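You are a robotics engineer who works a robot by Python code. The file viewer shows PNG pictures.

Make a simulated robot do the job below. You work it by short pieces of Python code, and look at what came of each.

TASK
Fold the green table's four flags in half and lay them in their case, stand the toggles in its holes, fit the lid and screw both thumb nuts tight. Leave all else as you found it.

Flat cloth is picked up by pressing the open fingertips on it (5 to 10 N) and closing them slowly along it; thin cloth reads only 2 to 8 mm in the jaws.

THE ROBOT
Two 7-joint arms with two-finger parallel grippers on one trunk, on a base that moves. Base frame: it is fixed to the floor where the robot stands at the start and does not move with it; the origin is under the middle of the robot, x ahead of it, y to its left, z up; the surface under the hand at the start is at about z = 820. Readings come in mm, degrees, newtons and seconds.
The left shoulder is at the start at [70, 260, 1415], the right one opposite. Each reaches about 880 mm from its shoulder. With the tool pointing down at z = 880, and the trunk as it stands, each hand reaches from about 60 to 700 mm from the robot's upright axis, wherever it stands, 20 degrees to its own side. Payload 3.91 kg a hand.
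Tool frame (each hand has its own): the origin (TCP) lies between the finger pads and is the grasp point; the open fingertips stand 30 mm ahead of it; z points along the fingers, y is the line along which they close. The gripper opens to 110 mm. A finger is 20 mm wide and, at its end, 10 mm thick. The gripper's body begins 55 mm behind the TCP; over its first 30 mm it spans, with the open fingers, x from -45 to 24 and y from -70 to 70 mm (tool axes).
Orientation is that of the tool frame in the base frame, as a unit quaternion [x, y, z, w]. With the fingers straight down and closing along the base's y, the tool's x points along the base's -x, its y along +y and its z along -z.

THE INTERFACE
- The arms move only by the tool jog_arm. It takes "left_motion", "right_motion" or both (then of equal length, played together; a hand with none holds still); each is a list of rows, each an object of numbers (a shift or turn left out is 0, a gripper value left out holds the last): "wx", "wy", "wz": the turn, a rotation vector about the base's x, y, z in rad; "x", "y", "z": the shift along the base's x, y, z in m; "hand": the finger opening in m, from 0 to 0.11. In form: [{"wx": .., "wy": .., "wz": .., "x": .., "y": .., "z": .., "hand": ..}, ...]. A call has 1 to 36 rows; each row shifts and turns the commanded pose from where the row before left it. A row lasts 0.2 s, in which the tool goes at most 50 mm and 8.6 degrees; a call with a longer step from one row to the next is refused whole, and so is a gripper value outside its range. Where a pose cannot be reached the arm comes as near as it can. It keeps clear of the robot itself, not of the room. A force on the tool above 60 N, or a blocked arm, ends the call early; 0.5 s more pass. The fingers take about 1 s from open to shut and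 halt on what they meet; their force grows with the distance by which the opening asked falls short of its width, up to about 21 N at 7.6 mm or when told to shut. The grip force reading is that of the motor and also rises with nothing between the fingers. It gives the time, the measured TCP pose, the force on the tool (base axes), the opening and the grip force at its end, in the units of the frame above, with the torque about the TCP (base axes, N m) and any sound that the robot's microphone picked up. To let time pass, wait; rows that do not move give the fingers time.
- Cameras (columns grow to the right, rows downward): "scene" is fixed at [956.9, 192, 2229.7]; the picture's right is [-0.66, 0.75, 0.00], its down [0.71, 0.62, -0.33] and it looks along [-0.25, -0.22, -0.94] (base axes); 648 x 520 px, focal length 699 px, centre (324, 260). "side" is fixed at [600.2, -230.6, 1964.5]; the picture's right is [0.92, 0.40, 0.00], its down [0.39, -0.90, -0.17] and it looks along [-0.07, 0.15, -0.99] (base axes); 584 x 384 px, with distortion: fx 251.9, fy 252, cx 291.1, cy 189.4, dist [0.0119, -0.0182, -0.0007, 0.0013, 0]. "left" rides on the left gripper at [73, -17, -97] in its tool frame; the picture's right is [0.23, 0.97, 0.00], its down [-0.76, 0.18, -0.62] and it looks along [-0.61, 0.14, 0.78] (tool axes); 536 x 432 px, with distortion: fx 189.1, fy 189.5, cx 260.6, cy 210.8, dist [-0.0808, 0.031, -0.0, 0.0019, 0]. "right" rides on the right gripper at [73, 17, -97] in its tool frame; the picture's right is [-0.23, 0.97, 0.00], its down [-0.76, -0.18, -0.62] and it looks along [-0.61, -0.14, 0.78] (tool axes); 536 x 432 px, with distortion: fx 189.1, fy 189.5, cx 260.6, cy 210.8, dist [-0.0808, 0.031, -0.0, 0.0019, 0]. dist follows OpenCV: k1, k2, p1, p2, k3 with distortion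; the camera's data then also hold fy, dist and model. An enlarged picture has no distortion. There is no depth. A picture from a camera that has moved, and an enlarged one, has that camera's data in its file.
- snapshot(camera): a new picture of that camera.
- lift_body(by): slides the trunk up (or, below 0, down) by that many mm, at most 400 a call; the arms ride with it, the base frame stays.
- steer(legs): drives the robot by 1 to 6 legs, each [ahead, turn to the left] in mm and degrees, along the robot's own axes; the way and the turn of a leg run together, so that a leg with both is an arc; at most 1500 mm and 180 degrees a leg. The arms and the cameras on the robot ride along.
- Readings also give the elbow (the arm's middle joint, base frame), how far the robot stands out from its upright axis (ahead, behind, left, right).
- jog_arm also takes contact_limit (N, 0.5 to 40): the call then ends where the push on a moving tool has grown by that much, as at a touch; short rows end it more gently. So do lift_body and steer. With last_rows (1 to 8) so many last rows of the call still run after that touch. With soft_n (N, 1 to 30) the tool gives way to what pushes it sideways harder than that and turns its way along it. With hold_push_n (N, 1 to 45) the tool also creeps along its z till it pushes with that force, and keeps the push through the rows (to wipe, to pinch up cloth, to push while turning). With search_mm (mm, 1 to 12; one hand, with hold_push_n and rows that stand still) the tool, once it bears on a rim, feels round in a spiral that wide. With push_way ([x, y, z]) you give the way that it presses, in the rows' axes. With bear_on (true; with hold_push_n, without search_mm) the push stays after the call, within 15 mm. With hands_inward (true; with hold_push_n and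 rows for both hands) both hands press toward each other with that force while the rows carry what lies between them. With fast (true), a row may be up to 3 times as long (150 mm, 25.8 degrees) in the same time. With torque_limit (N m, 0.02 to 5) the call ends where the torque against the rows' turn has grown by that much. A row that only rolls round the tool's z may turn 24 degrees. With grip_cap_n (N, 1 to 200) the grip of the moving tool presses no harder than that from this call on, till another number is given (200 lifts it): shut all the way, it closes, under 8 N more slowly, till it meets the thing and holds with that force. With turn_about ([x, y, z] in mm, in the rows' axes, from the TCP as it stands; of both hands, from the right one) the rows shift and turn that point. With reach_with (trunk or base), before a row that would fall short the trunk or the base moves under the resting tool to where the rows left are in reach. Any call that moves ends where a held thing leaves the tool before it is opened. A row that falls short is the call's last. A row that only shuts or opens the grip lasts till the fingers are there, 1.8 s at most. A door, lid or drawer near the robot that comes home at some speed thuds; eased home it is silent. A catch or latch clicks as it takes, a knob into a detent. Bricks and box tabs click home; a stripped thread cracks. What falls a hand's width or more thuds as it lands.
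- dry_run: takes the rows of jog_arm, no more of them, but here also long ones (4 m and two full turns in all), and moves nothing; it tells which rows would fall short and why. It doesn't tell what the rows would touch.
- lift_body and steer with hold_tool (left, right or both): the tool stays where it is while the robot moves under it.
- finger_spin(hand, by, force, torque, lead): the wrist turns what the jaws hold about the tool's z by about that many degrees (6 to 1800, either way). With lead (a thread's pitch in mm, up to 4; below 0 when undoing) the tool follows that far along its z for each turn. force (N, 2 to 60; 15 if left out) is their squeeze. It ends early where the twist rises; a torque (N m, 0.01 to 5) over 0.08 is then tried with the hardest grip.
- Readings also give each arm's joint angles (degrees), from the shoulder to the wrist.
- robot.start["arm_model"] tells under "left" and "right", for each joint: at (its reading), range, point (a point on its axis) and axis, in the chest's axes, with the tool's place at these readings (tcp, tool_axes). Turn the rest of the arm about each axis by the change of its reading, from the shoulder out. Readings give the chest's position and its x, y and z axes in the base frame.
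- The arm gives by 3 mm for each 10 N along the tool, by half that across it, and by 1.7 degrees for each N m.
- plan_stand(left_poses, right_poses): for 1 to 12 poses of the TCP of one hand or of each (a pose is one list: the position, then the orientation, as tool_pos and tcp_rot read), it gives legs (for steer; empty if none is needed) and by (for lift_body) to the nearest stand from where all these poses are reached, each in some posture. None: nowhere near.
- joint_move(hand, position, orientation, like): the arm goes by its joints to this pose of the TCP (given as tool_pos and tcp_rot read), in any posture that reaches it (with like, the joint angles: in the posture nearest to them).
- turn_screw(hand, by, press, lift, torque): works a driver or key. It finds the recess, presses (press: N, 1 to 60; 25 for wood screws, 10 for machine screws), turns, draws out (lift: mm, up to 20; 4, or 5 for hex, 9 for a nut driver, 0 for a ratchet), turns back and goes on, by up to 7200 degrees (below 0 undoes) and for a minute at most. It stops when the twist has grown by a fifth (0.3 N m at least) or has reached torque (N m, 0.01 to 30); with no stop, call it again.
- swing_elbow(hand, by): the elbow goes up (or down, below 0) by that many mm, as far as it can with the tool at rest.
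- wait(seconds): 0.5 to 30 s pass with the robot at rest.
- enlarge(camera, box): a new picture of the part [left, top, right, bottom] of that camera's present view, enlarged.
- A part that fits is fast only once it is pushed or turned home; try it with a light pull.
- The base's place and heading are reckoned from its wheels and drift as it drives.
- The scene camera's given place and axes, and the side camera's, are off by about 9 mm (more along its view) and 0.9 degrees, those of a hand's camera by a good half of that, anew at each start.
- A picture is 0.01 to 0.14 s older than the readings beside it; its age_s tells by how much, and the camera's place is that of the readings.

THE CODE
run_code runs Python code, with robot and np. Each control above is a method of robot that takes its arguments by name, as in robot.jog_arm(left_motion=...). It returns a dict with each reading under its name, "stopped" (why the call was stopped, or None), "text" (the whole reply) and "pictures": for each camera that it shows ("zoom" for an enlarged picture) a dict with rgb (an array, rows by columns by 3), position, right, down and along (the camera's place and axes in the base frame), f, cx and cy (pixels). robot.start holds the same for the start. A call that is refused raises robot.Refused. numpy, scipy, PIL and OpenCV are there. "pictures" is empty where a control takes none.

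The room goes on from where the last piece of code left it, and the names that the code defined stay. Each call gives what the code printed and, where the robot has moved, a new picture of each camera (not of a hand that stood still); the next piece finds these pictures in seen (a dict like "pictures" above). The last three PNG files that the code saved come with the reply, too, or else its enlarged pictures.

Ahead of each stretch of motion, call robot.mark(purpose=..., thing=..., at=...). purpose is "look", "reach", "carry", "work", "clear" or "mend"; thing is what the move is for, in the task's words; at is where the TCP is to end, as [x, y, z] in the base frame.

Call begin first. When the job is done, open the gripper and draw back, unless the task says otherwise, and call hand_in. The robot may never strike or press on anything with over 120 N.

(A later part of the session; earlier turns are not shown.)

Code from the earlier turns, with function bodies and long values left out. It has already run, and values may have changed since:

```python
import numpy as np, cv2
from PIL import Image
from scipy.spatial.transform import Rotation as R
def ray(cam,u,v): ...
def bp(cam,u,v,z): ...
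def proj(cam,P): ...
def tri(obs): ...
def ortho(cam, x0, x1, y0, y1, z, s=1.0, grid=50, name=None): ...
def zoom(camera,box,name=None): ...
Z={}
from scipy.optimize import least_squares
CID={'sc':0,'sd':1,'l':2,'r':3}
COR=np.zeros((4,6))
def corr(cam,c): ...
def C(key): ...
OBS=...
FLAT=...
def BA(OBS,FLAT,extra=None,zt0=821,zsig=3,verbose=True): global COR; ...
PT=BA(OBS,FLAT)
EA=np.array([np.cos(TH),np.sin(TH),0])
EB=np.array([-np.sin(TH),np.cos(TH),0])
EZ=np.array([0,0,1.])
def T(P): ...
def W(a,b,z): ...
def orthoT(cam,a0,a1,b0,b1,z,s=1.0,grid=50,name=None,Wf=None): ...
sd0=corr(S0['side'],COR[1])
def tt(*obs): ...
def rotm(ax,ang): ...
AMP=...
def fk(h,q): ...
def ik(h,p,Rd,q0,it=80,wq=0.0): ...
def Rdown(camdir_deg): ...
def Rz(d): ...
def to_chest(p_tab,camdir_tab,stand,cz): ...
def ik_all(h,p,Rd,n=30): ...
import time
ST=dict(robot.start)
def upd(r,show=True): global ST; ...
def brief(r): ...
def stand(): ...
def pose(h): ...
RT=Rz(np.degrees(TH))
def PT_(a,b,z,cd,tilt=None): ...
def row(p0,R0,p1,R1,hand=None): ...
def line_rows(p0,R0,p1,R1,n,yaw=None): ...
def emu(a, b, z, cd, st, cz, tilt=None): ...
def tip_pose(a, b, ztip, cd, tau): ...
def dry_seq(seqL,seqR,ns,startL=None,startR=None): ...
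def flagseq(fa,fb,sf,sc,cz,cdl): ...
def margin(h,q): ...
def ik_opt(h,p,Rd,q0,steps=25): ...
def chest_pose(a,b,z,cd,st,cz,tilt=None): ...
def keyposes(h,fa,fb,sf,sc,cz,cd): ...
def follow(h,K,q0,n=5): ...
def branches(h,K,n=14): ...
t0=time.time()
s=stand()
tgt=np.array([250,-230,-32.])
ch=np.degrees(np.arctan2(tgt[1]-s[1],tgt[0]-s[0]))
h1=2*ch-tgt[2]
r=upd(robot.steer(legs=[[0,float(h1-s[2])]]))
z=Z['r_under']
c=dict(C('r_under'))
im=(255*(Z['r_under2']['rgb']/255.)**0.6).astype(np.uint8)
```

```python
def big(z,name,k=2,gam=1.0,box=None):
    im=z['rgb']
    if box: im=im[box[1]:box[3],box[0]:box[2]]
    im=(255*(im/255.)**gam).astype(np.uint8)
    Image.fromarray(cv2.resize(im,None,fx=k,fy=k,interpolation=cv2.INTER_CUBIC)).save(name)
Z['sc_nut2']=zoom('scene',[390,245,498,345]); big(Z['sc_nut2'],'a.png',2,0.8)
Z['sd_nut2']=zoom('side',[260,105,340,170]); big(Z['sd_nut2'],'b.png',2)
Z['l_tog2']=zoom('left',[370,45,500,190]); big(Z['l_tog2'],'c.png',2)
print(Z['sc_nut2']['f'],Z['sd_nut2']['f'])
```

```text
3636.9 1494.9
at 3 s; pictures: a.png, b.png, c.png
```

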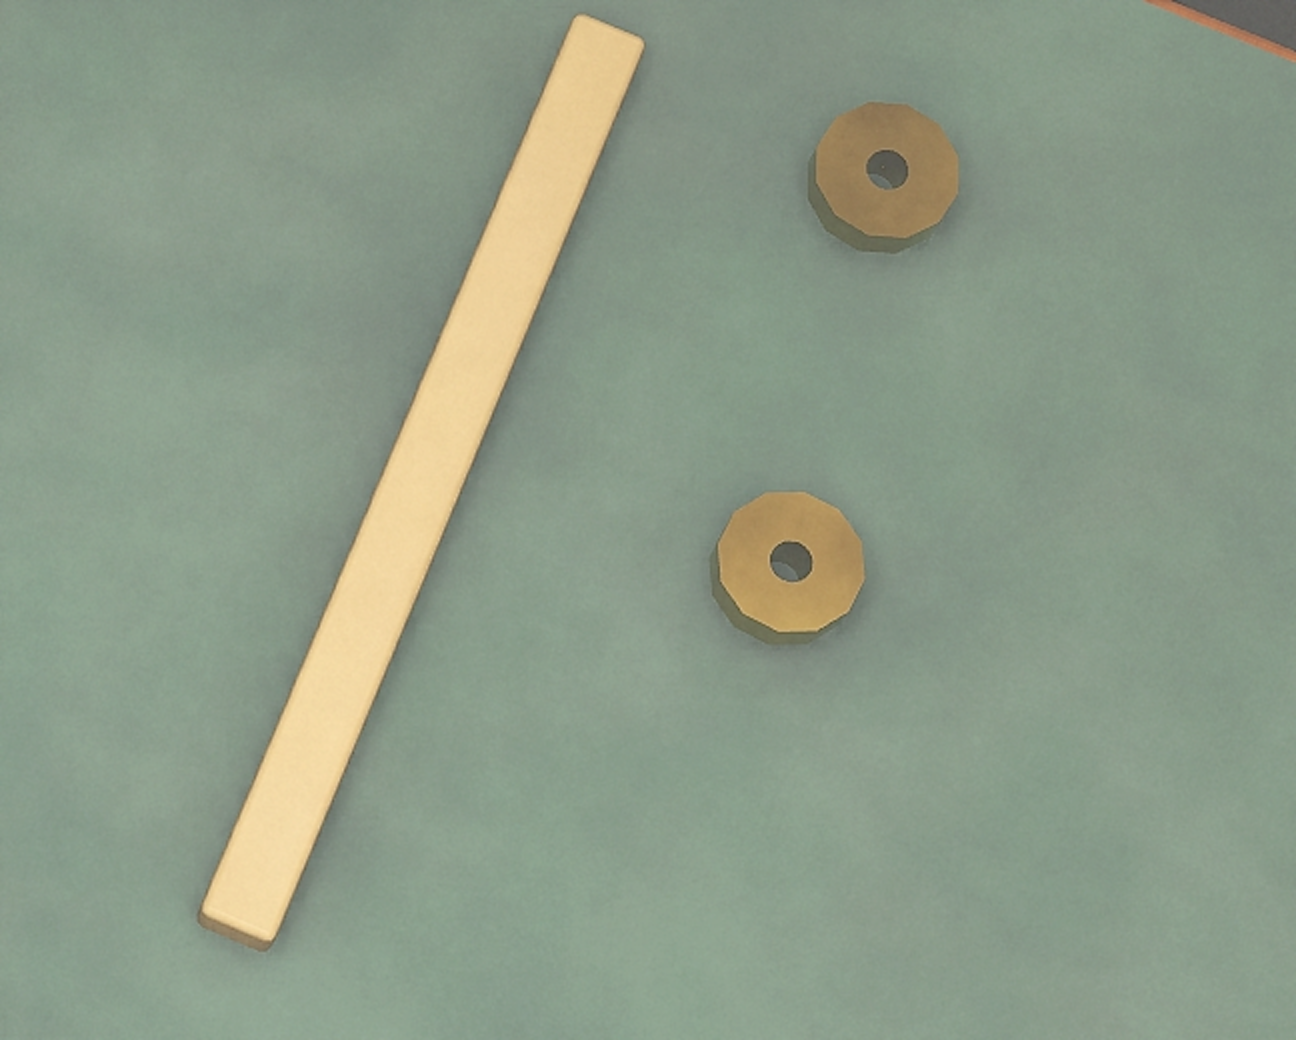

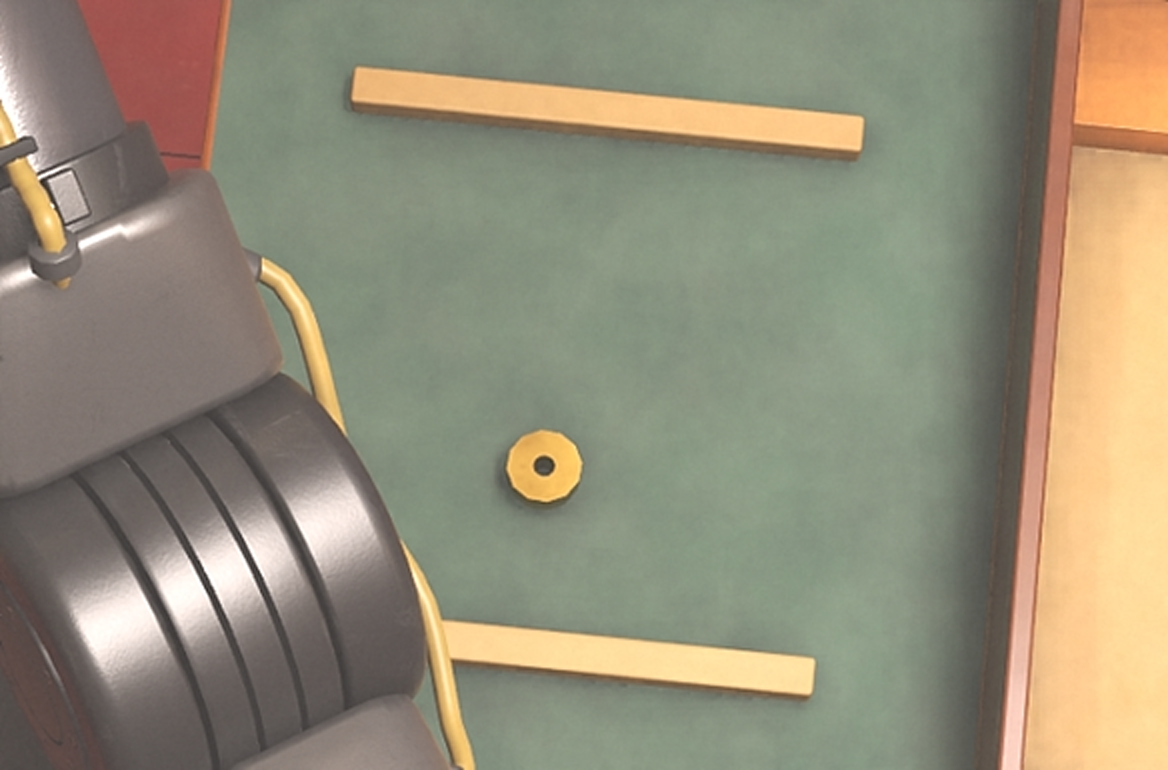

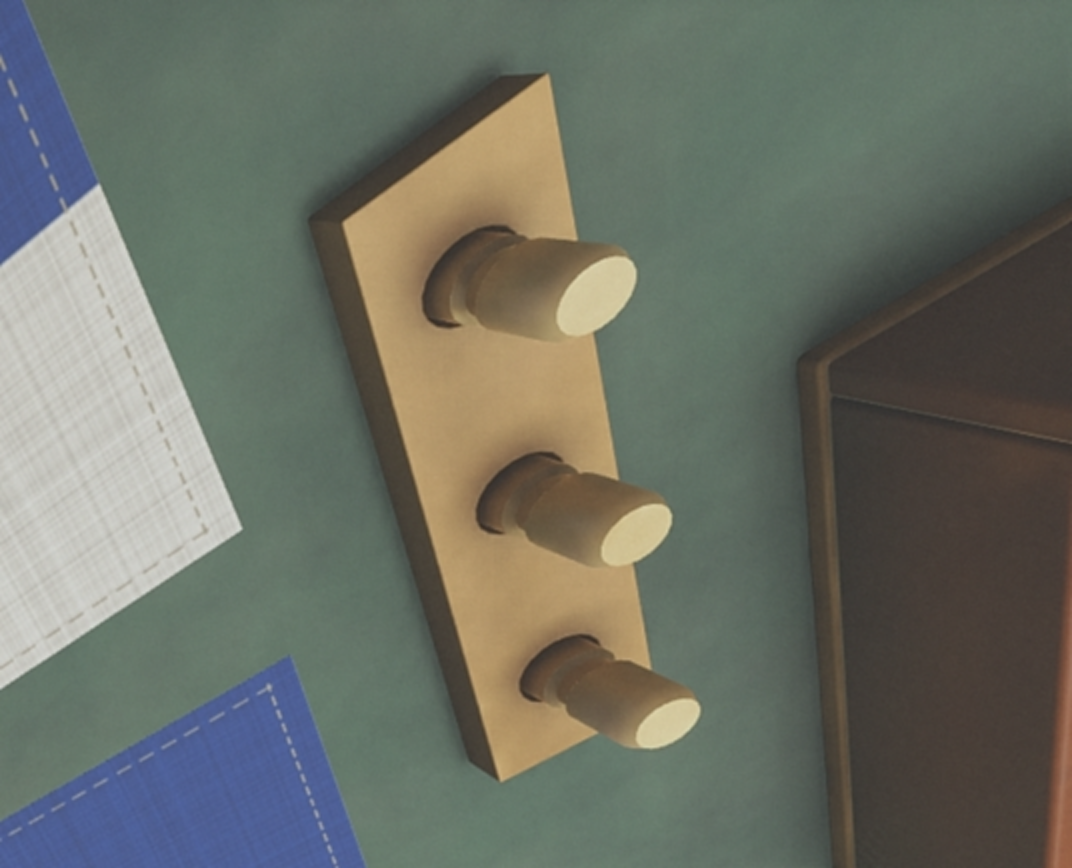

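```python
def keyposes(h,fa,fb,sf,sc,cz,cd,hs=94):
    s=1 if h=='left' else -1
    return [chest_pose(fa+hs*s,fb,950,cd,sf,cz),chest_pose(fa+hs*s,fb,851,cd,sf,cz),chest_pose(fa+hs*s,fb,1000,cd,sf,cz),
      chest_pose(*tip_pose(850,8+hs*s,1060,cd+90,35),sc,cz,[0,-35,0]),chest_pose(*tip_pose(850,8+hs*s,958,cd+90,35),sc,cz,[0,-35,0]),chest_pose(*tip_pose(740,8+hs*s,843,cd+90,25),sc,cz,[0,-25,0])]
t0=time.time()
for cz in(1220,1280):
  for h,cd in(('left',0),('right',180)):
    K=keyposes(h,500,-442,(30,-44,-50),(30,-44,4),cz,cd)
    for Q,w,e in branches(h,K,16)[:2]:
        print(cz,h,cd,'margin %.1f err %.1f'%(w,e)); 
        if e<15: print(np.hstack([Q,[fk(h,q)[2][3] for q in Q]]).round(0))
print(time.time()-t0)
```

```text
1220 left 0 margin 15.7 err 0.2
[[ 101.    5. -127.   53.  -66.   30.   11.  446.  269.   53.]
 [  89.    3. -126.   42.  -63.   25.    6.  448.  252.  -27.]
 [ 107.    5. -130.   55.  -66.   36.   12.  438.  267.   91.]
 [ 103.   -7. -122.   29.  -55.   14.   43.  435.  186.   70.]
 [  93.   -6. -114.   27.  -51.    3.   38.  443.  193.    4.]
 [  84.    7. -104.   58.  -58.  -16.   47.  446.  276.  -44.]]
1220 right 180 margin 11.7 err 0.2
[[ 104.  -10. -118.   72.  -64.   22.  124.  430. -166.   73.]
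 [  90.  -11. -117.   63.  -65.   12.  117.  435. -159.  -14.]
 [ 111.  -10. -119.   74.  -64.   28.  126.  419. -167.  115.]
 [ 104.   -6. -116.   34.  -61.    5.   49.  436. -195.   77.]
 [  87.   -2.  -81.   30.  -60.  -28.   25.  446. -217.  -18.]
 [  51.   -1.  -24.   60.  -62.  -81.   -3.  383. -239. -213.]]
1280 left 0 margin 14.0 err 0.2
[[  94.    4. -126.   48.  -65.   26.    8.  449.  262.    6.]
 [  81.   -2. -131.   29.  -59.   29.    3.  439.  222.  -81.]
 [ 100.    5. -127.   52.  -66.   29.   10.  447.  268.   45.]
 [  96.   -6. -113.   28.  -54.    4.   37.  442.  194.   30.]
 [  87.   -9. -123.   22.  -44.    7.   42.  438.  176.  -39.]
 [  61.    6.  -57.   49.  -57.  -49.    6.  408.  272. -171.]]
1280 left 0 margin 3.0 err 13.2
[[  48.   -6.   -6.   63.    1. -112. -123.  371.  218. -227.]
 [  50.   -3.   -0.   42.  -40.  -93.  -87.  378.  240. -221.]
 [  71.   -5.   21.   22.  -81. -112.  -52.  436.  242.  -97.]
 [  71.   -4.  -22.   40.  -38.  -71.  -37.  435.  220.  -93.]
 [  65.   -4.  -29.   35.  -27.  -59.  -42.  423.  218. -134.]
 [  49.    2.  -31.   54.  -44.  -68.  -24.  373.  254. -228.]]
1280 right 180 margin 10.3 err 0.2
[[  96.  -11. -118.   68.  -65.   16.  121.  436. -163.   21.]
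 [  80.  -13. -114.   53.  -66.    6.  109.  425. -149.  -73.]
 [ 102.  -10. -118.   72.  -65.   21.  124.  432. -166.   65.]
 [  97.   -4. -107.   34.  -60.   -6.   44.  444. -206.   34.]
 [  72.   -1.  -52.   33.  -45.  -51.   -3.  435. -231.  -98.]
 [  46.    0.  -31.   59.  -39.  -75.  -20.  361. -245. -243.]]
2.398015260696411
at 3 s; pictures: none, as the robot has not moved
```

```python
qR=np.array(ST['right_joint angles'])
for cz in(1270,1300):
  for hp,hq in((-8,-8),(-4,-4),(-8,10),(0,0)):
    sp=(30,-44,hp);sq=(30,-44,hq)
    K=[chest_pose(484,-649,950,275,sp,cz),chest_pose(484,-649,868,275,sp,cz),chest_pose(484,-649,945,275,sp,cz),chest_pose(482,-300,945,272,sp,cz),chest_pose(480,45,945,270,sq,cz),chest_pose(480,45,872,270,sq,cz)]
    q0,_=ik('right',*K[0],qR)
    Q,w,e=follow('right',K,q0); print(cz,hp,hq,'margin %.1f err %.1f'%(w,e))
    if cz==1270: print(np.hstack([Q,[fk('right',q)[2][3] for q in Q]]).round(0))
q,e=ik_opt('left',np.array([560,400,1060-1270.]),Rdown(55),[94,4,-126,48,-65,26,8]); print(q,e,fk('left',q)[2][3])
```

```text
1270 -8 -8 margin 3.0 err 14.0
[[ 100.   54. -123.   75.  -67.   12.    8.  310. -552.   27.]
 [  85.   52. -115.   67.  -62.    8.    4.  321. -543.  -33.]
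 [ 100.   54. -123.   75.  -67.   12.    8.  311. -552.   24.]
 [ 101.   24. -121.  109.  -62.    1.   73.  423. -390.   51.]
 [  85.  -20.  -97.   72.  -81.   -3.   84.  413. -102.  -32.]
 [  73.  -20.  -94.   63.  -81.  -15.   74.  399. -101. -103.]]
1270 -4 -4 margin 3.0 err 0.2
[[ 102.   62. -124.   79.  -68.   10.    9.  272. -580.   26.]
 [  85.   60. -114.   72.  -62.    6.    5.  283. -572.  -31.]
 [ 101.   61. -124.   79.  -68.   10.    9.  273. -580.   24.]
 [ 101.   30. -121.  113.  -63.   -1.   75.  409. -423.   49.]
 [  91.  -19. -106.   75.  -75.    5.   91.  417. -107.   -0.]
 [  80.  -20. -106.   66.  -75.   -3.   83.  408. -103.  -68.]]
1270 -8 10 margin 16.6 err 0.2
[[ 100.   54. -123.   75.  -67.   12.    8.  310. -552.   27.]
 [  85.   52. -115.   67.  -62.    8.    4.  321. -543.  -33.]
 [ 100.   54. -123.   75.  -67.   12.    8.  311. -552.   24.]
 [ 101.   24. -121.  109.  -62.    1.   73.  423. -390.   51.]
 [  99.   -5. -117.   96.  -62.    7.  110.  442. -201.   47.]
 [  88.   -5. -117.   88.  -63.   -1.  104.  444. -199.  -25.]]
1270 0 0 margin 7.2 err 0.2
[[ 104.   69. -124.   82.  -70.    8.    8.  230. -603.   23.]
 [  83.   67. -110.   75.  -63.    4.    5.  242. -596.  -33.]
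 [ 103.   69. -125.   82.  -69.    8.    8.  231. -603.   21.]
 [ 101.   35. -121.  117.  -64.   -3.   77.  391. -456.   47.]
 [  96.  -15. -111.   82.  -68.    8.   98.  426. -132.   23.]
 [  84.  -16. -111.   74.  -70.   -0.   91.  423. -129.  -50.]]
1300 -8 -8 margin 3.0 err 14.8
1300 -4 -4 margin 3.0 err 0.2
1300 -8 10 margin 17.5 err 0.2
1300 0 0 margin 7.0 err 0.2
[ 117.    41.3 -129.5   89.1  -69.4   20.2    9.5] 0.0008626381711840652 [346.1 492.2 118.5]
at 3 s; pictures: none, as the robot has not moved
```

```python
HANDPTS=np.array([[x,y,z] for x in(-45,24) for y in(-70,70) for z in(-55,-85)]+[[x,y,30] for x in(-10,10) for y in(-65,65)]+[[95,y,z] for y in(-40,40) for z in(-80,-115)],float)
def chestT():
    return np.array(ST['chest position']),np.array(ST['chest axes']).T
def sim_joint(h,q0,q1,n=10):
    c,Rc=chestT()
    for i in range(n+1):
        q=np.array(q0)+(np.array(q1)-np.array(q0))*i/n
        x,Rm,P,A=fk(h,q); pts=c+(x+HANDPTS@Rm.T)@Rc.T
        print(i,T(c+Rc@x),'toolz',np.round((Rc@Rm)[:,2],2).tolist(),'lowest %.0f'%pts[:,2].min(),'elbow',T(c+Rc@P[3]))
qLpark,e=ik_opt('left',np.array([590,390,1070-1280.]),Rdown(50),[94,4,-126,48,-65,26,8]); print(qLpark,e)
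sim_joint('left',ST['left_joint angles'],qLpark)
print(T(bp(sd0,300,27,0)),T(bp(sd0,262,22,0)),T(bp(sd0,420,32,0)))
```

```text
[ 114.8   36.4 -129.8   80.9  -68.9   23.3    1.8] 0.1735564587987767
0 [ 476.  -445.3 1020.3] toolz [0.0, 0.0, -1.0] lowest 990 elbow [ 397.7 -191.1 1213.8]
1 [ 516.  -491.3 1088.7] toolz [0.2, -0.14, -0.97] lowest 1053 elbow [ 428.1 -196.  1248.1]
2 [ 538.7 -525.6 1154.1] toolz [0.35, -0.26, -0.9] lowest 1110 elbow [ 455.6 -196.4 1283.8]
3 [ 548.3 -546.8 1207.5] toolz [0.43, -0.37, -0.82] lowest 1154 elbow [ 480.5 -191.9 1319.8]
4 [ 551.8 -553.8 1243.1] toolz [0.46, -0.44, -0.77] lowest 1182 elbow [ 503.  -182.6 1355.5]
5 [ 556.9 -545.4 1259.2] toolz [0.45, -0.47, -0.76] lowest 1195 elbow [ 523.4 -168.4 1390.4]
6 [ 569.3 -520.6 1258.5] toolz [0.41, -0.44, -0.8] lowest 1195 elbow [ 541.7 -149.2 1423.9]
7 [ 590.6 -477.8 1246.8] toolz [0.35, -0.37, -0.86] lowest 1187 elbow [ 557.9 -125.1 1455.5]
8 [ 617.7 -416.9 1230.7] toolz [0.27, -0.26, -0.93] lowest 1179 elbow [ 571.8  -96.2 1484.3]
9 [ 643.8 -339.6 1215.8] toolz [0.16, -0.12, -0.98] lowest 1175 elbow [ 583.2  -63.  1509.9]
10 [ 660.9 -250.8 1205.6] toolz [0.0, 0.0, -1.0] lowest 1176 elbow [ 591.9  -26.  1531.3]
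[ 389.7 1368.6    0. ] [  49.8 1384.4    0. ] [1441.6 1428.6    0. ]
at 3 s; pictures: none, as the robot has not moved
```

```python
def jmove(h,p,Rm,like):
    return upd(robot.joint_move(hand=h,position=[float(v) for v in p],orientation=R.from_matrix(Rm).as_quat().tolist(),like=[float(v) for v in like]))
c,Rc=chestT(); x,Rm,_,_=fk('left',qLpark)
robot.mark(purpose='clear',thing='lid',at=(c+Rc@x).tolist())
r=jmove('left',c+Rc@x,Rc@Rm,qLpark)
robot.mark(purpose='reach',thing='lid',at=W(484,-649,868).tolist())
r=upd(robot.steer(legs=[[56,0],[0,57]]))
```

```text
t 6.6 stopped: None
  left T [ 660.7 -250.4 1205.7] camdir -4.4 zT [0.004, -0.001, -1.0] F [ 0.1 -0.1  0.2] w 110.0 g 0.1 q [ 114.    37.  -127.4   80.9  -70.8   22.     1.2]
  right T [  40.3 -654.2 1053.4] camdir 125.8 zT [-0.002, 0.001, -1.0] F [-0.1  0.1  0. ] w 110.0 g 0.1 q [  89.2   40.2 -109.7   85.5  -69.9    1.   135.6]
  stand [ -2.9   1.9 -54. ] chest z 1415.2
t 10.2 stopped: None
  left T [ 584.7  395.7 1205.5] camdir 55.1 zT [0.0, 0.0, -1.0] F [ 0.1 -0.   0.2] w 110.0 g 0.2 q [ 113.8   37.1 -127.3   80.6  -70.8   22.1    1. ]
  right T [ 616.2 -344.4 1052.6] camdir -174.8 zT [-0.002, 0.0, -1.0] F [0.  0.1 0.2] w 110.0 g 0.1 q [  89.2   40.2 -109.6   85.3  -69.9    1.   135.5]
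  stand [ 31.9 -41.8   5.5] chest z 1415.2
at 10 s; pictures: scene, right, left, side
```

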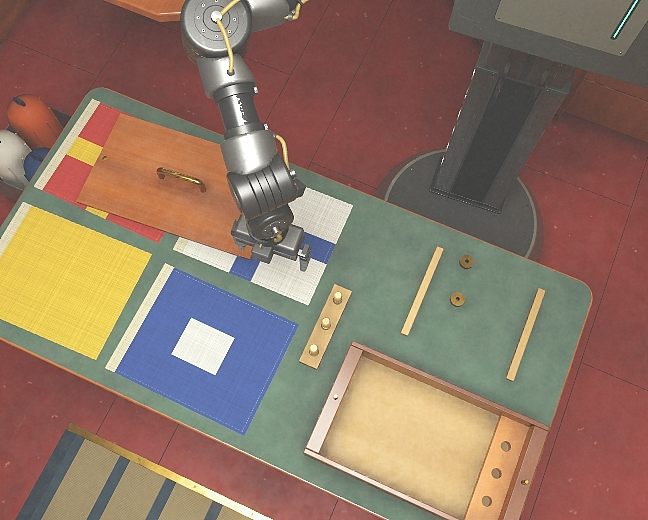

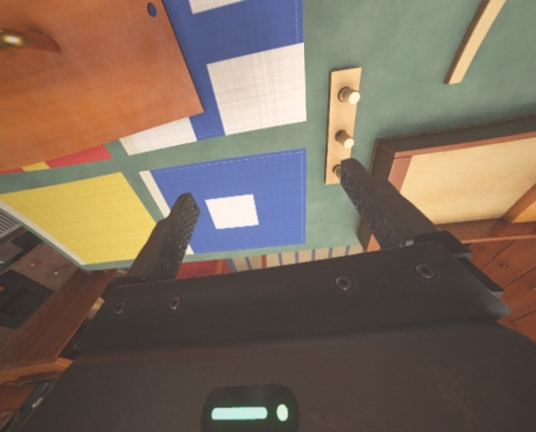

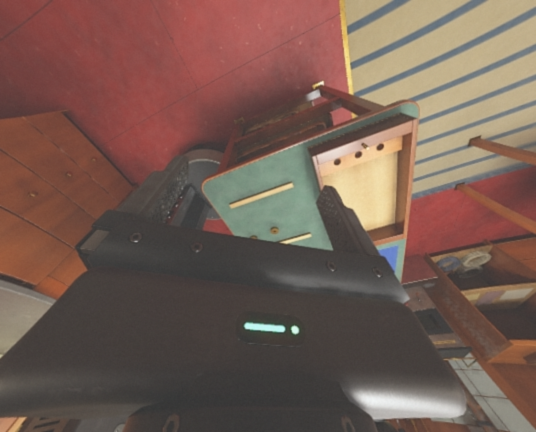

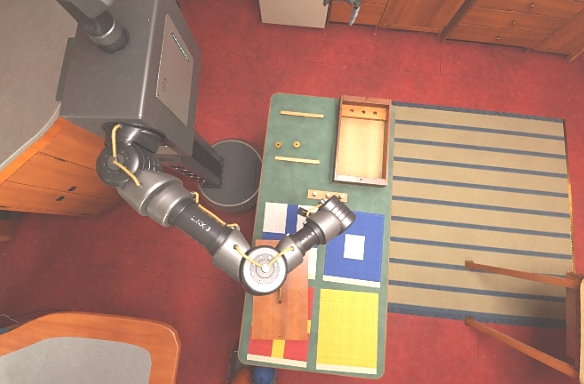

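```python
# landmarks: reference patches from the scene camera
def patch(cam,P,half,s):
    n=int(2*half*s); g=(np.arange(n)+.5)/s-half
    A,B=np.meshgrid(-g,-g,indexing='ij')
    uv=proj(cam,P+A[...,None]*EA+B[...,None]*EB).astype(np.float32)
    H,Wd=cam['rgb'].shape[:2]
    ok=(uv[...,0]>=0)&(uv[...,0]<Wd-1)&(uv[...,1]>=0)&(uv[...,1]<H-1)
    return cv2.remap(cam['rgb'],uv[...,0],uv[...,1],cv2.INTER_LINEAR),ok
NAME={'sc':'scene','sd':'side','l':'left','r':'right'}
SIZE={'scene':(648,520),'side':(584,384),'left':(536,432),'right':(536,432)}
def zoom_at(cname,cam,P,halfmm):
    pts=proj(cam,P+np.array([[x,y,0] for x in(-halfmm,halfmm) for y in(-halfmm,halfmm)]))
    Wd,H=SIZE[cname]; c=proj(cam,P)
    if not(8<c[0]<Wd-8 and 8<c[1]<H-8): return None
    lo=pts.min(0);hi=pts.max(0); m=(lo+hi)/2; hw=np.maximum((hi-lo)/2,[Wd/12,H/12])
    box=[max(0,m[0]-hw[0]),max(0,m[1]-hw[1]),min(Wd,m[0]+hw[0]),min(H,m[1]+hw[1])]
    return zoom(cname,box)
REF={}
LM=['crossFL','blueNL','crossNL','c1','c2','c3','c4','blueNR','blueFL','b1','b3','yelNL','rackNR','rackNL','rackFR','T1','T2','T3','H1','H2','H3','N1','N2','lidHL','lidHR','lidFL','lidFR','batL_FL','batL_NL','batR_FL','batR_NR','caseNR']
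SRC={'crossFL':'sc_tog','blueNL':'sc_tog','rackNR':'sc_tog','rackNL':'sc_tog','rackFR':'sc_tog','T1':'sc_tog','T2':'sc_tog','T3':'sc_tog','H1':'sc_holes','H2':'sc_holes','H3':'sc_holes','N1':'sc_nut2','N2':'sc_nut2','batR_FL':'sc_nut2','batR_NR':'sc_nut2','batL_FL':'sc_bat','batL_NL':'sc_bat','caseNR':'sc_case','lidHL':'sc_lid','lidHR':'sc_lid','lidFL':'sc_lid','lidFR':'sc_lid'}
SC=4
for n in LM:
    k=SRC.get(n,'sc_mid'); half=9 if n[0]=='T' else (18 if n[0]=='N' else 13)
    REF[n]=patch(C(k),PT[n],half,SC)[0]
def drifted(cam,D):
    # reading frame -> true frame ; D=(dx,dy,deg) about the point (500,0)
    Q=Rz(D[2]); d=dict(cam); o=np.array([500,0,0.])
    d['position']=Q@(np.array(cam['position'])-o)+o+[D[0],D[1],0]
    for k in('right','down','along'): d[k]=Q@np.array(cam[k])
    return d
def true2read(P,D): o=np.array([500,0,0.]); return (np.asarray(P)-o-[D[0],D[1],0])@Rz(D[2])+o
def read2true(P,D): o=np.array([500,0,0.]); return (np.asarray(P)-o)@Rz(D[2]).T+o+[D[0],D[1],0]
DR={0:np.zeros(3)}; ZST={}
def C(key):
    c=corr(Z[key],COR[CID[key.split('_')[0]]])
    return drifted(c,DR[ZST.get(key,0)]) if key[0] in'lr' else c
def gray(im): return cv2.GaussianBlur(im.astype(np.float32),(0,0),1.2)
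def match(cam,n,search=14):
    ref=REF[n]; half=ref.shape[0]/SC/2
    cur,ok=patch(cam,PT[n],half+search,SC)
    res=cv2.matchTemplate(gray(cur),gray(ref),cv2.TM_CCOEFF_NORMED)
    _,sc,_,(x,y)=cv2.minMaxLoc(res); d=np.array([search-y/SC,search-x/SC])
    good=ok[y:y+ref.shape[0],x:x+ref.shape[1]].all()
    return sc if good else 0,d,cur,(x,y)
def observe(h,sid,names,tag,search=14,thr=0.8,name='a.png'):
    cam=robot.snapshot(camera=NAME[h])['pictures'][NAME[h]]
    camc=drifted(corr(cam,COR[CID[h]]),DR[sid]); tiles=[];out={}
    for n in names:
        z=zoom_at(NAME[h],camc,PT[n],32)
        if z is None: continue
        key=f'{h}_{tag}_{n}'; Z[key]=z; ZST[key]=sid
        sc,d,cur,(x,y)=match(C(key),n,search)
        print(n,'%.2f'%sc,d,end=' | ')
        m=REF[n].shape[0]//2; cur=cur.copy(); cv2.drawMarker(cur,(x+m,y+m),(0,255,0) if sc>thr else (255,0,0),cv2.MARKER_CROSS,12,1)
        t=cv2.resize(cur,(200,200)); cv2.putText(t,n,(3,12),0,0.45,(255,255,255),1); tiles.append(t)
        if sc>thr: out[n]=(key,*proj(C(key),PT[n]+d[0]*EA+d[1]*EB))
    print()
    if tiles and name:
        while len(tiles)%6: tiles.append(np.zeros((200,200,3),np.uint8))
        Image.fromarray(np.vstack([np.hstack(tiles[i:i+6]) for i in range(0,len(tiles),6)])).save(name)
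    return out
DR[2]=np.zeros(3)
o1=observe('r',2,['crossFL','blueNL','c2','c4','blueNR','blueFL','b1','b3','yelNL','rackNR','rackNL','T1','T2','lidHL','lidFL','batR_FL','caseNR'],'s2a',name='a.png')
o2=observe('l',2,['H1','H2','H3','N2','batL_FL','batL_NL'],'s2a',name='b.png')
```

```text
crossFL 1.00 [ 4. 11.] | blueNL 0.99 [ 4.  11.8] | c2 0.99 [5.8 9.5] | c4 0.99 [3.8 9.8] | blueNR 0.99 [10. 10.] | blueFL 0.29 [ 4.8 14. ] | b1 0.99 [ 8.2 12.5] | b3 0.99 [ 7. 14.] | yelNL 0.99 [10.5  9.8] | rackNR 0.94 [ 3.5 10.8] | rackNL 0.96 [ 3.  10.8] | T1 0.86 [ 3.  10.8] | T2 0.85 [ 3.5 12. ] | lidFL 0.94 [ 6.2 10. ] | batR_FL 0.96 [ 0.5 11. ] | caseNR 0.81 [ 3.2 12.5] | 
H1 0.43 [-2.2 14. ] | H2 0.38 [-2. 14.] | H3 0.33 [-2.5 14. ] | N2 0.50 [-0.2 14. ] | batL_FL 0.66 [-2.5 14. ] | batL_NL 0.84 [-3.2 14. ] |
at 10 s; pictures: a.png, b.png
```

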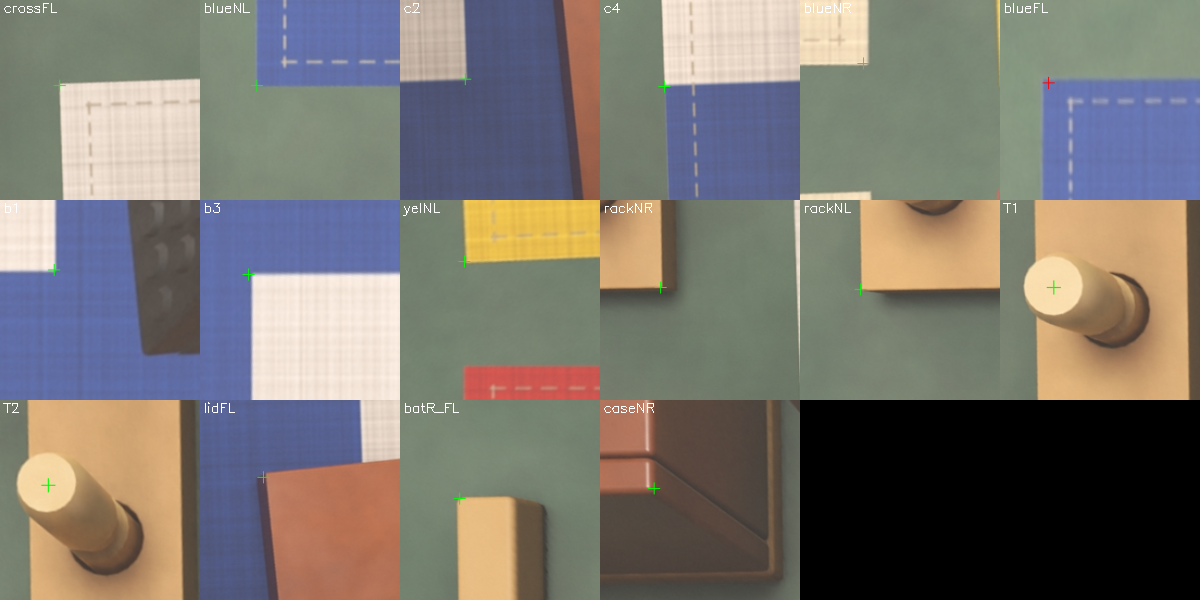

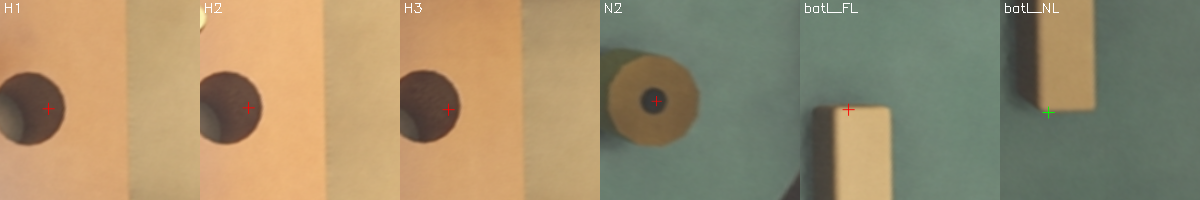

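```python
def fit_drift(sid,obsl):
    def res(D):
        DR[sid]=D
        return np.concatenate([(bp(C(k),u,v,PT[n][2])-PT[n])[:2] for o in obsl for n,(k,u,v) in o.items()])
    s=least_squares(res,DR[sid].copy(),loss='soft_l1'); res(s.x); print('drift',np.round(s.x,2).tolist(),'rms %.2f'%np.sqrt(np.mean(s.fun**2)))
def addobs(*obsl):
    for o in obsl:
        for n,ob in o.items():
            OBS[n]=[x for x in OBS[n] if x[0]!=ob[0]]+[ob]
def BA2(verbose=False,zt0=821,zsig=3,extra=None):
    global COR,PT
    names=list(OBS); sids=sorted({ZST.get(k,0) for n in names for k,_,_ in OBS[n]}-{0})
    sig=np.array([[5,5,8,.5,.5,.5],[5,5,8,.5,.5,.5],[3,3,5,.3,.3,.3],[3,3,5,.3,.3,.3]])
    ob=[(i,k,u,v) for i,n in enumerate(names) for k,u,v in OBS[n]]
    I=np.array([o[0] for o in ob]); ci=np.array([CID[o[1].split('_')[0]] for o in ob])
    si=np.array([0 if (ZST.get(o[1],0)==0 or o[1][0]=='s') else 1+sids.index(ZST[o[1]]) for o in ob])
    Ms=[];pos=[];xy=[];wt=[]
    for i,k,u,v in ob:
        c=corr(Z[k],np.zeros(6)); Ms.append(np.stack([c['right'],c['down'],c['along']],1)); pos.append(c['position'])
        d=ray(c,u,v)[1]@Ms[-1]; xy.append(d); 
        dist=np.linalg.norm(PT[names[i]]-c['position']); wt.append(1/np.hypot(d[2]*1.0/c['f'],0.35/dist))
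    Ms=np.array(Ms);pos=np.array(pos);xy=np.array(xy);wt=np.array(wt); fl=np.array([n in FLAT for n in names]); ns=len(sids); o=np.array([500,0,0.])
    def unpack(x): return x[:24].reshape(4,6),x[24],np.vstack([np.zeros(3),x[25:25+3*ns].reshape(-1,3)]),x[25+3*ns:].reshape(-1,3)
    def parts(x):
        c,zt,D,P=unpack(x)
        Q=R.from_rotvec(np.radians(D[:,2:3])*EZ).as_matrix()[si]; t=np.c_[D[:,:2],np.zeros(len(D))][si]
        Pr=np.einsum('ni,nij->nj',P[I]-o-t,Q)+o
        q=np.einsum('ni,nij->nj',Pr-pos,Ms)-c[ci,:3]
        q=np.einsum('ni,nij->nj',q,R.from_rotvec(np.radians(c[:,3:])).as_matrix()[ci])
        q/=np.linalg.norm(q,axis=1)[:,None]
        return c,zt,P,(q-xy)*wt[:,None]
    def res(x):
        c,zt,P,e=parts(x)
        out=[(c/sig).ravel(),[(zt-zt0)/zsig],e.ravel(),(P[fl,2]-zt)/0.5]
        if extra: out.append(extra(dict(zip(names,P)),zt,c))
        return np.concatenate(out)
    x0=np.concatenate([COR.ravel(),[zt0]]+[DR[s] for s in sids]+[np.array([PT[n] for n in names]).ravel()])
    s=least_squares(res,x0,loss='soft_l1',f_scale=2.0,x_scale='jac')
    COR,zt,D,P=unpack(s.x); PT=dict(zip(names,P))
    for j,sd in enumerate(sids): DR[sd]=D[j+1]
    e=np.linalg.norm(parts(s.x)[3],axis=1)
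    print(np.round(COR,2).tolist(),'zt %.1f'%zt,{k:np.round(v,2).tolist() for k,v in DR.items()},'rms %.2f'%np.sqrt(np.mean(e**2)))
    print('worst',[(names[ob[j][0]],ob[j][1],round(e[j],1)) for j in np.argsort(-e)[:6]])
    if verbose:
        for n in verbose: print(n,T(PT[n]))
for n in('b3',): o1.pop(n)
fit_drift(2,[o1])
o1=observe('r',2,['crossFL','blueNL','c2','c4','blueNR','blueFL','b1','b3','yelNL','rackNR','rackNL','T1','T2','lidHL','lidFL','batR_FL'],'s2a',search=7,name='a.png')
o2=observe('l',2,['H1','H2','H3','N2','batL_FL','batL_NL'],'s2a',search=9,thr=0.6,name='b.png')
```

```text
drift [0.51, -8.87, -0.94] rms 0.67
crossFL 1.00 [-0.2  0. ] | blueNL 1.00 [-0.2 -0.2] | c2 0.99 [-0.5 -0.2] | c4 0.99 [-0.5  0.5] | blueNR 0.99 [ 0.5 -1.8] | blueFL 0.34 [0.5 0. ] | b1 0.99 [ 0.8 -1. ] | b3 1.00 [1. 0.] | yelNL 0.99 [ 0.5 -2.2] | rackNR 0.94 [0.  0.5] | rackNL 0.96 [-0.2  0.5] | T1 0.86 [-0.2  0.2] | T2 0.85 [0.2 0.5] | lidHL 0.96 [-1.  -0.8] | lidFL 0.94 [-0.8 -0.5] | batR_FL 0.96 [-0.2  0.5] | 
H1 0.85 [1.2 6.2] | H2 0.91 [1.2 6.5] | H3 0.91 [1.8 6. ] | N2 0.57 [0.  6.8] | batL_FL 0.89 [0.2 7.2] | batL_NL 0.90 [-0.2  8.5] |
at 10 s; pictures: a.png, b.png
```

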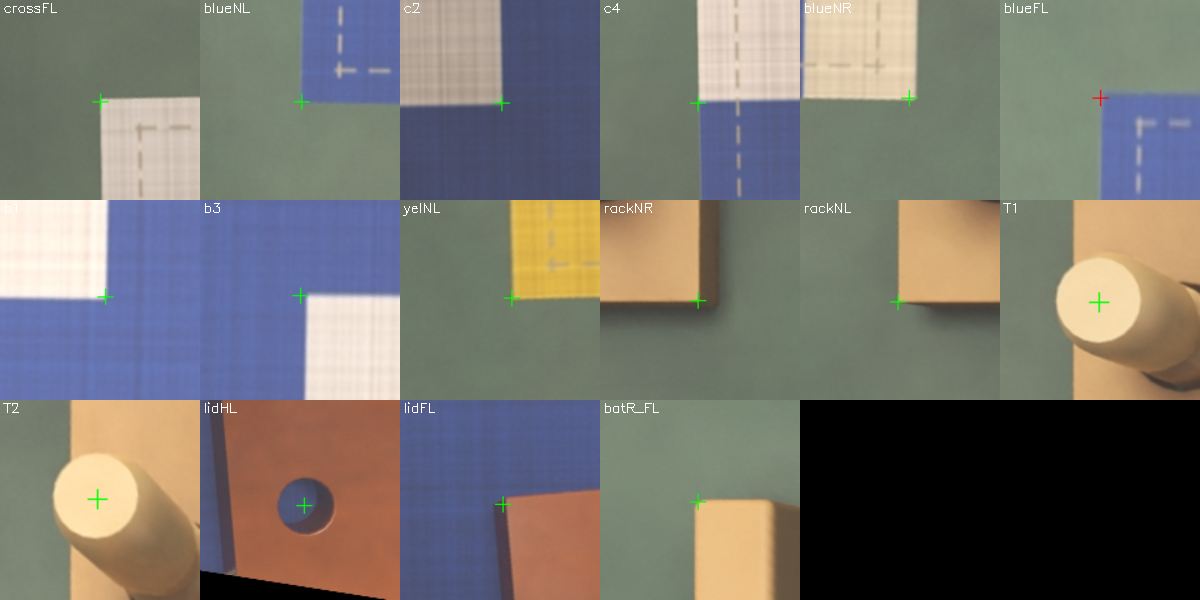

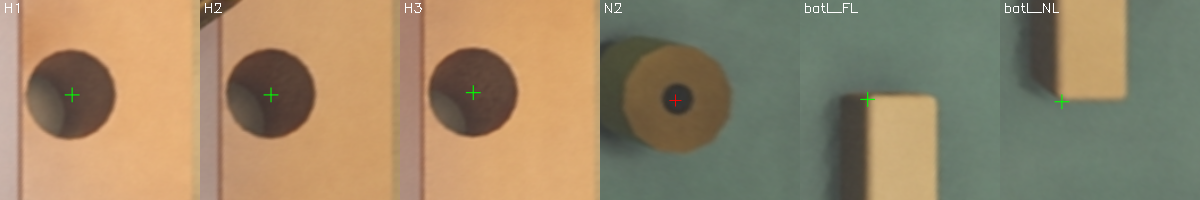

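```python
addobs(o1,o2); BA2(['lidHL','lidHR','H2','studL','studR','T2','N1','N2'])
SID=2
def TP(a,b,z,cd,tilt=None):
    p,Rm=PT_(a,b,z,cd,tilt); return true2read(p,DR[SID]),Rz(-DR[SID][2])@Rm
def where(h):
    p,Rm=pose(h); p=read2true(p,DR[SID]); Rm=RT.T@Rz(DR[SID][2])@Rm
    return T(p),round(float(np.degrees(np.arctan2(Rm[1,0],Rm[0,0]))),1),np.round(Rm[:,2],3).tolist()
def make_rows(paths,vmax=40,wmax=7.0,blend=0.35,hands=None,ease=2,start=None):
    # paths: {hand:[(p,R),...]} of equal length; rounded corners, eased ends
    hs=list(paths); K={h:[(start or {}).get(h) or pose(h)]+list(paths[h]) for h in hs}; m=len(K[hs[0]])-1
    def inter(k0,k1,s): return k0[0]+(k1[0]-k0[0])*s, R.from_rotvec(R.from_matrix(k1[1]@k0[1].T).as_rotvec()*s).as_matrix()@k0[1]
    def at(h,u):
        k=K[h]; j=int(round(u))
        if 0<j<m and abs(u-j)<blend:
            s=(u-j+blend)/(2*blend); A=inter(k[j-1],k[j],1-blend); B=inter(k[j],k[j+1],blend)
            return inter(inter(A,k[j],s),inter(k[j],B,s),s)
        i=min(int(u),m-1); return inter(k[i],k[i+1],u-i)
    us=np.linspace(0,m,40*m+1); Ps={h:[at(h,u) for u in us] for h in hs}
    ds=[max(max(np.linalg.norm(Ps[h][i+1][0]-Ps[h][i][0])/vmax,np.degrees(R.from_matrix(Ps[h][i+1][1]@Ps[h][i][1].T).magnitude())/wmax) for h in hs)+1e-9 for i in range(len(us)-1)]
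    S=np.r_[0,np.cumsum(ds)]
    n=1
    while True:
        v=np.minimum(1,np.minimum(np.arange(1,n+1),np.arange(n,0,-1))/(ease+1.))
        if v.sum()>=S[-1]: break
        n+=1
    uu=np.interp(np.cumsum(v)/v.sum()*S[-1],S,us); out={}
    for h in hs:
        prev=K[h][0]; rows=[]
        for u in uu:
            cur=at(h,u); rows.append(row(*prev,*cur)); prev=cur
        if hands and h in hands: rows[0]['hand']=hands[h]/1000
        out[h+'_motion']=rows
    return out
def go(paths,check=True,kw=None,**k):
    rows=make_rows(paths,**k)
    if check:
        t=robot.dry_run(**rows)['text']
        if not t.startswith('every row'): print('DRY:',t); return None
    r=upd(robot.jog_arm(**rows,**(kw or {})))
    for h in paths: print('  true',h,where(h),'err',np.round(pose(h)[0]-paths[h][-1][0],1))
    return r
lc=T((PT['lidHL']+PT['lidHR'])/2); d=T(PT['lidHL']-PT['lidHR']); lyaw=np.degrees(np.arctan2(-d[0],d[1])); print(lc,lyaw)
robot.mark(purpose='reach',thing='lid',at=TP(lc[0],lc[1],868,270+lyaw)[0].tolist())
r=go({'right':[TP(lc[0],lc[1],1085,270+lyaw)]},hands={'right':50})
if r: r=upd(robot.lift_body(by=-135)); print(where('right'))
```

```text
[[0.29, 2.72, -6.0, -0.11, 0.27, -0.02], [0.12, 5.39, -5.49, -0.23, -0.03, 0.32], [2.24, 2.27, -5.93, -0.11, 0.11, 0.08], [0.16, -1.47, 8.68, 0.02, 0.12, 0.11]] zt 820.1 {0: [0.0, 0.0, 0.0], 2: [1.59, -8.85, -0.88]} rms 0.43
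worst [('lidFL', 'sd_mid', np.float64(1.2)), ('batL_FL', 'l_case', np.float64(1.0)), ('rackNL', 'sd_tog', np.float64(0.9)), ('batL_FL', 'sc_bat', np.float64(0.9)), ('T1', 'l_tog', np.float64(0.9)), ('batL_NL', 'sd_nut', np.float64(0.9))]
lidHL [ 469.6 -461.7  828.3]
lidHR [ 502.2 -837.4  829.1]
H2 [786.4 186.2 846.3]
studL [786.2 229.1 906.2]
studR [ 786.1 -149.2  906.7]
T2 [ 651.9 -228.7  868.8]
N1 [401.9 -11.7 832.6]
N2 [488.4  -0.6 833.2]
[ 485.9 -649.6  828.7] 4.966409541486676
t 13.8 stopped: None
  left T [ 584.2  396.4 1205.4] camdir 55.1 zT [0.001, -0.002, -1.0] F [ 0.2 -0.2  0.1] w 110.0 g 0.1 q [ 113.5   37.1 -127.3   80.7  -70.6   21.9    1.1]
  right T [ 494.2 -640.  1085.6] camdir -84.3 zT [0.002, 0.004, -1.0] F [0.1 0.1 0.1] w 50.5 g 0.1 q [ 102.9   76.7 -122.2   84.6  -70.6    5.     7.2]
  stand [ 31.9 -41.8   5.5] chest z 1418.0
  true right (array([ 485.5, -649.1, 1085.6]), -85.1, [0.002, 0.004, -1.0]) err [-0.6  0.3  0.6]
t 16.1 stopped: None
  left T [ 583.9  396.4 1070.9] camdir 55.0 zT [0.003, -0.001, -1.0] F [-0.   0.2  0.4] w 110.0 g 0.2 q [ 113.8   37.1 -127.4   80.7  -70.6   22.1    1.1]
  right T [ 494.3 -639.7  951.7] camdir -84.3 zT [0.002, 0.004, -1.0] F [0.  0.  0.1] w 50.5 g 0.1 q [ 105.8   76.3 -125.7   84.9  -70.     5.7    7.8]
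  stand [ 31.8 -41.8   5.5] chest z 1281.0
(array([ 485.7, -648.9,  951.7]), -85.1, [0.002, 0.004, -1.0])
at 16 s; pictures: scene, right, left, side
```

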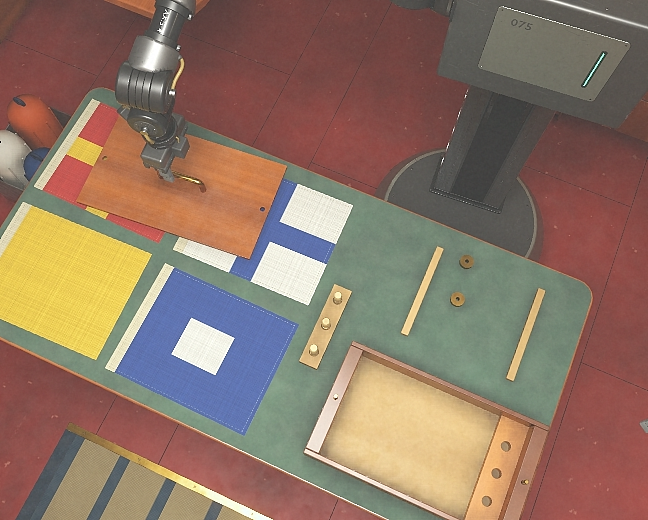

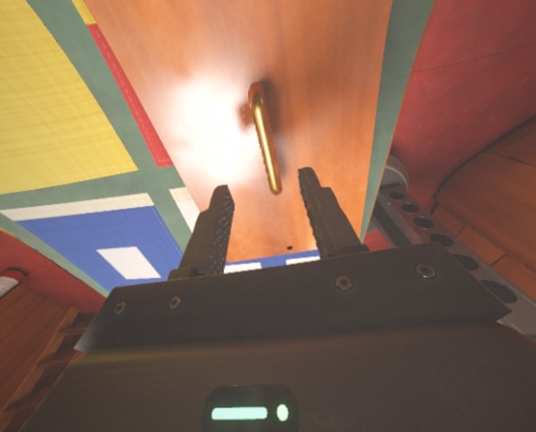

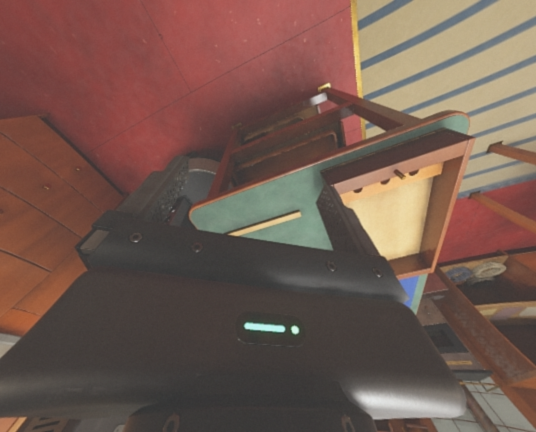

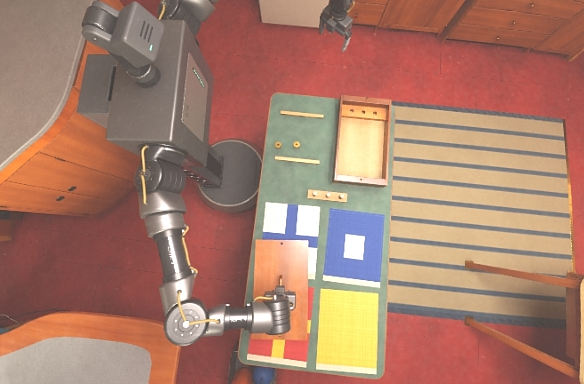

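```python
o1=observe('r',2,['blueNR','b1','b3','yelNL','lidHL','lidFL','lidFR'],'s2b',search=7,name=None)
o2=observe('l',2,['batL_FL','batL_NL'],'s2b',search=7,name=None)
addobs(o1,o2); BA2(['lidHL','lidHR'])
lc=T((PT['lidHL']+PT['lidHR'])/2)
Z['r_h']=zoom('right',[200,60,330,210]); ZST['r_h']=2
u=np.array([-np.sin(np.radians(lyaw)),np.cos(np.radians(lyaw))])
def overlay(key,pts,name,k=2):
    im=cv2.resize(Z[key]['rgb'],None,fx=k,fy=k,interpolation=cv2.INTER_CUBIC)
    for P,col in pts:
        q=(proj(C(key),P)+.5)*k-.5; cv2.drawMarker(im,(int(round(q[0])),int(round(q[1]))),col,cv2.MARKER_CROSS,9,1)
    Image.fromarray(im).save(name)
pts=[(W(lc[0]+s*u[0],lc[1]+s*u[1],z),col) for s in(-48,-24,0,24,48) for z,col in((828.7,(0,0,255)),(858,(0,255,0)),(868,(255,0,255)))]
overlay('r_h',pts,'a.png'); overlay('sc_handle',pts,'b.png')
```

```text
blueNR 0.93 [-7.  1.] | b1 0.91 [-7.   0.5] | b3 0.91 [-7.   0.2] | yelNL 0.94 [-7.   1.2] | lidHL 0.86 [-7.   0.5] | lidFL 0.57 [-7. -4.] | 
batL_FL 0.86 [-0.2  1. ] | batL_NL 0.04 [-7. -7.] | 
[[-0.35, 1.79, -10.26, -0.07, 0.33, 0.23], [-1.21, 4.12, -9.09, -0.27, -0.06, 0.57], [2.81, 1.73, -6.89, -0.11, -0.07, 0.22], [-1.76, -3.29, 6.1, 0.04, -0.03, 0.32]] zt 819.8 {0: [0.0, 0.0, 0.0], 2: [2.23, -7.68, -0.87]} rms 0.42
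worst [('lidFL', 'sd_mid', np.float64(1.2)), ('batL_FL', 'l_case', np.float64(1.0)), ('batL_FL', 'sc_bat', np.float64(1.0)), ('rackNL', 'sd_tog', np.float64(0.9)), ('rackNL', 'sc_tog', np.float64(0.9)), ('T1', 'l_tog', np.float64(0.9))]
lidHL [ 466.3 -462.2  828. ]
lidHR [ 497.6 -839.2  829.3]
at 16 s; pictures: a.png, b.png
```

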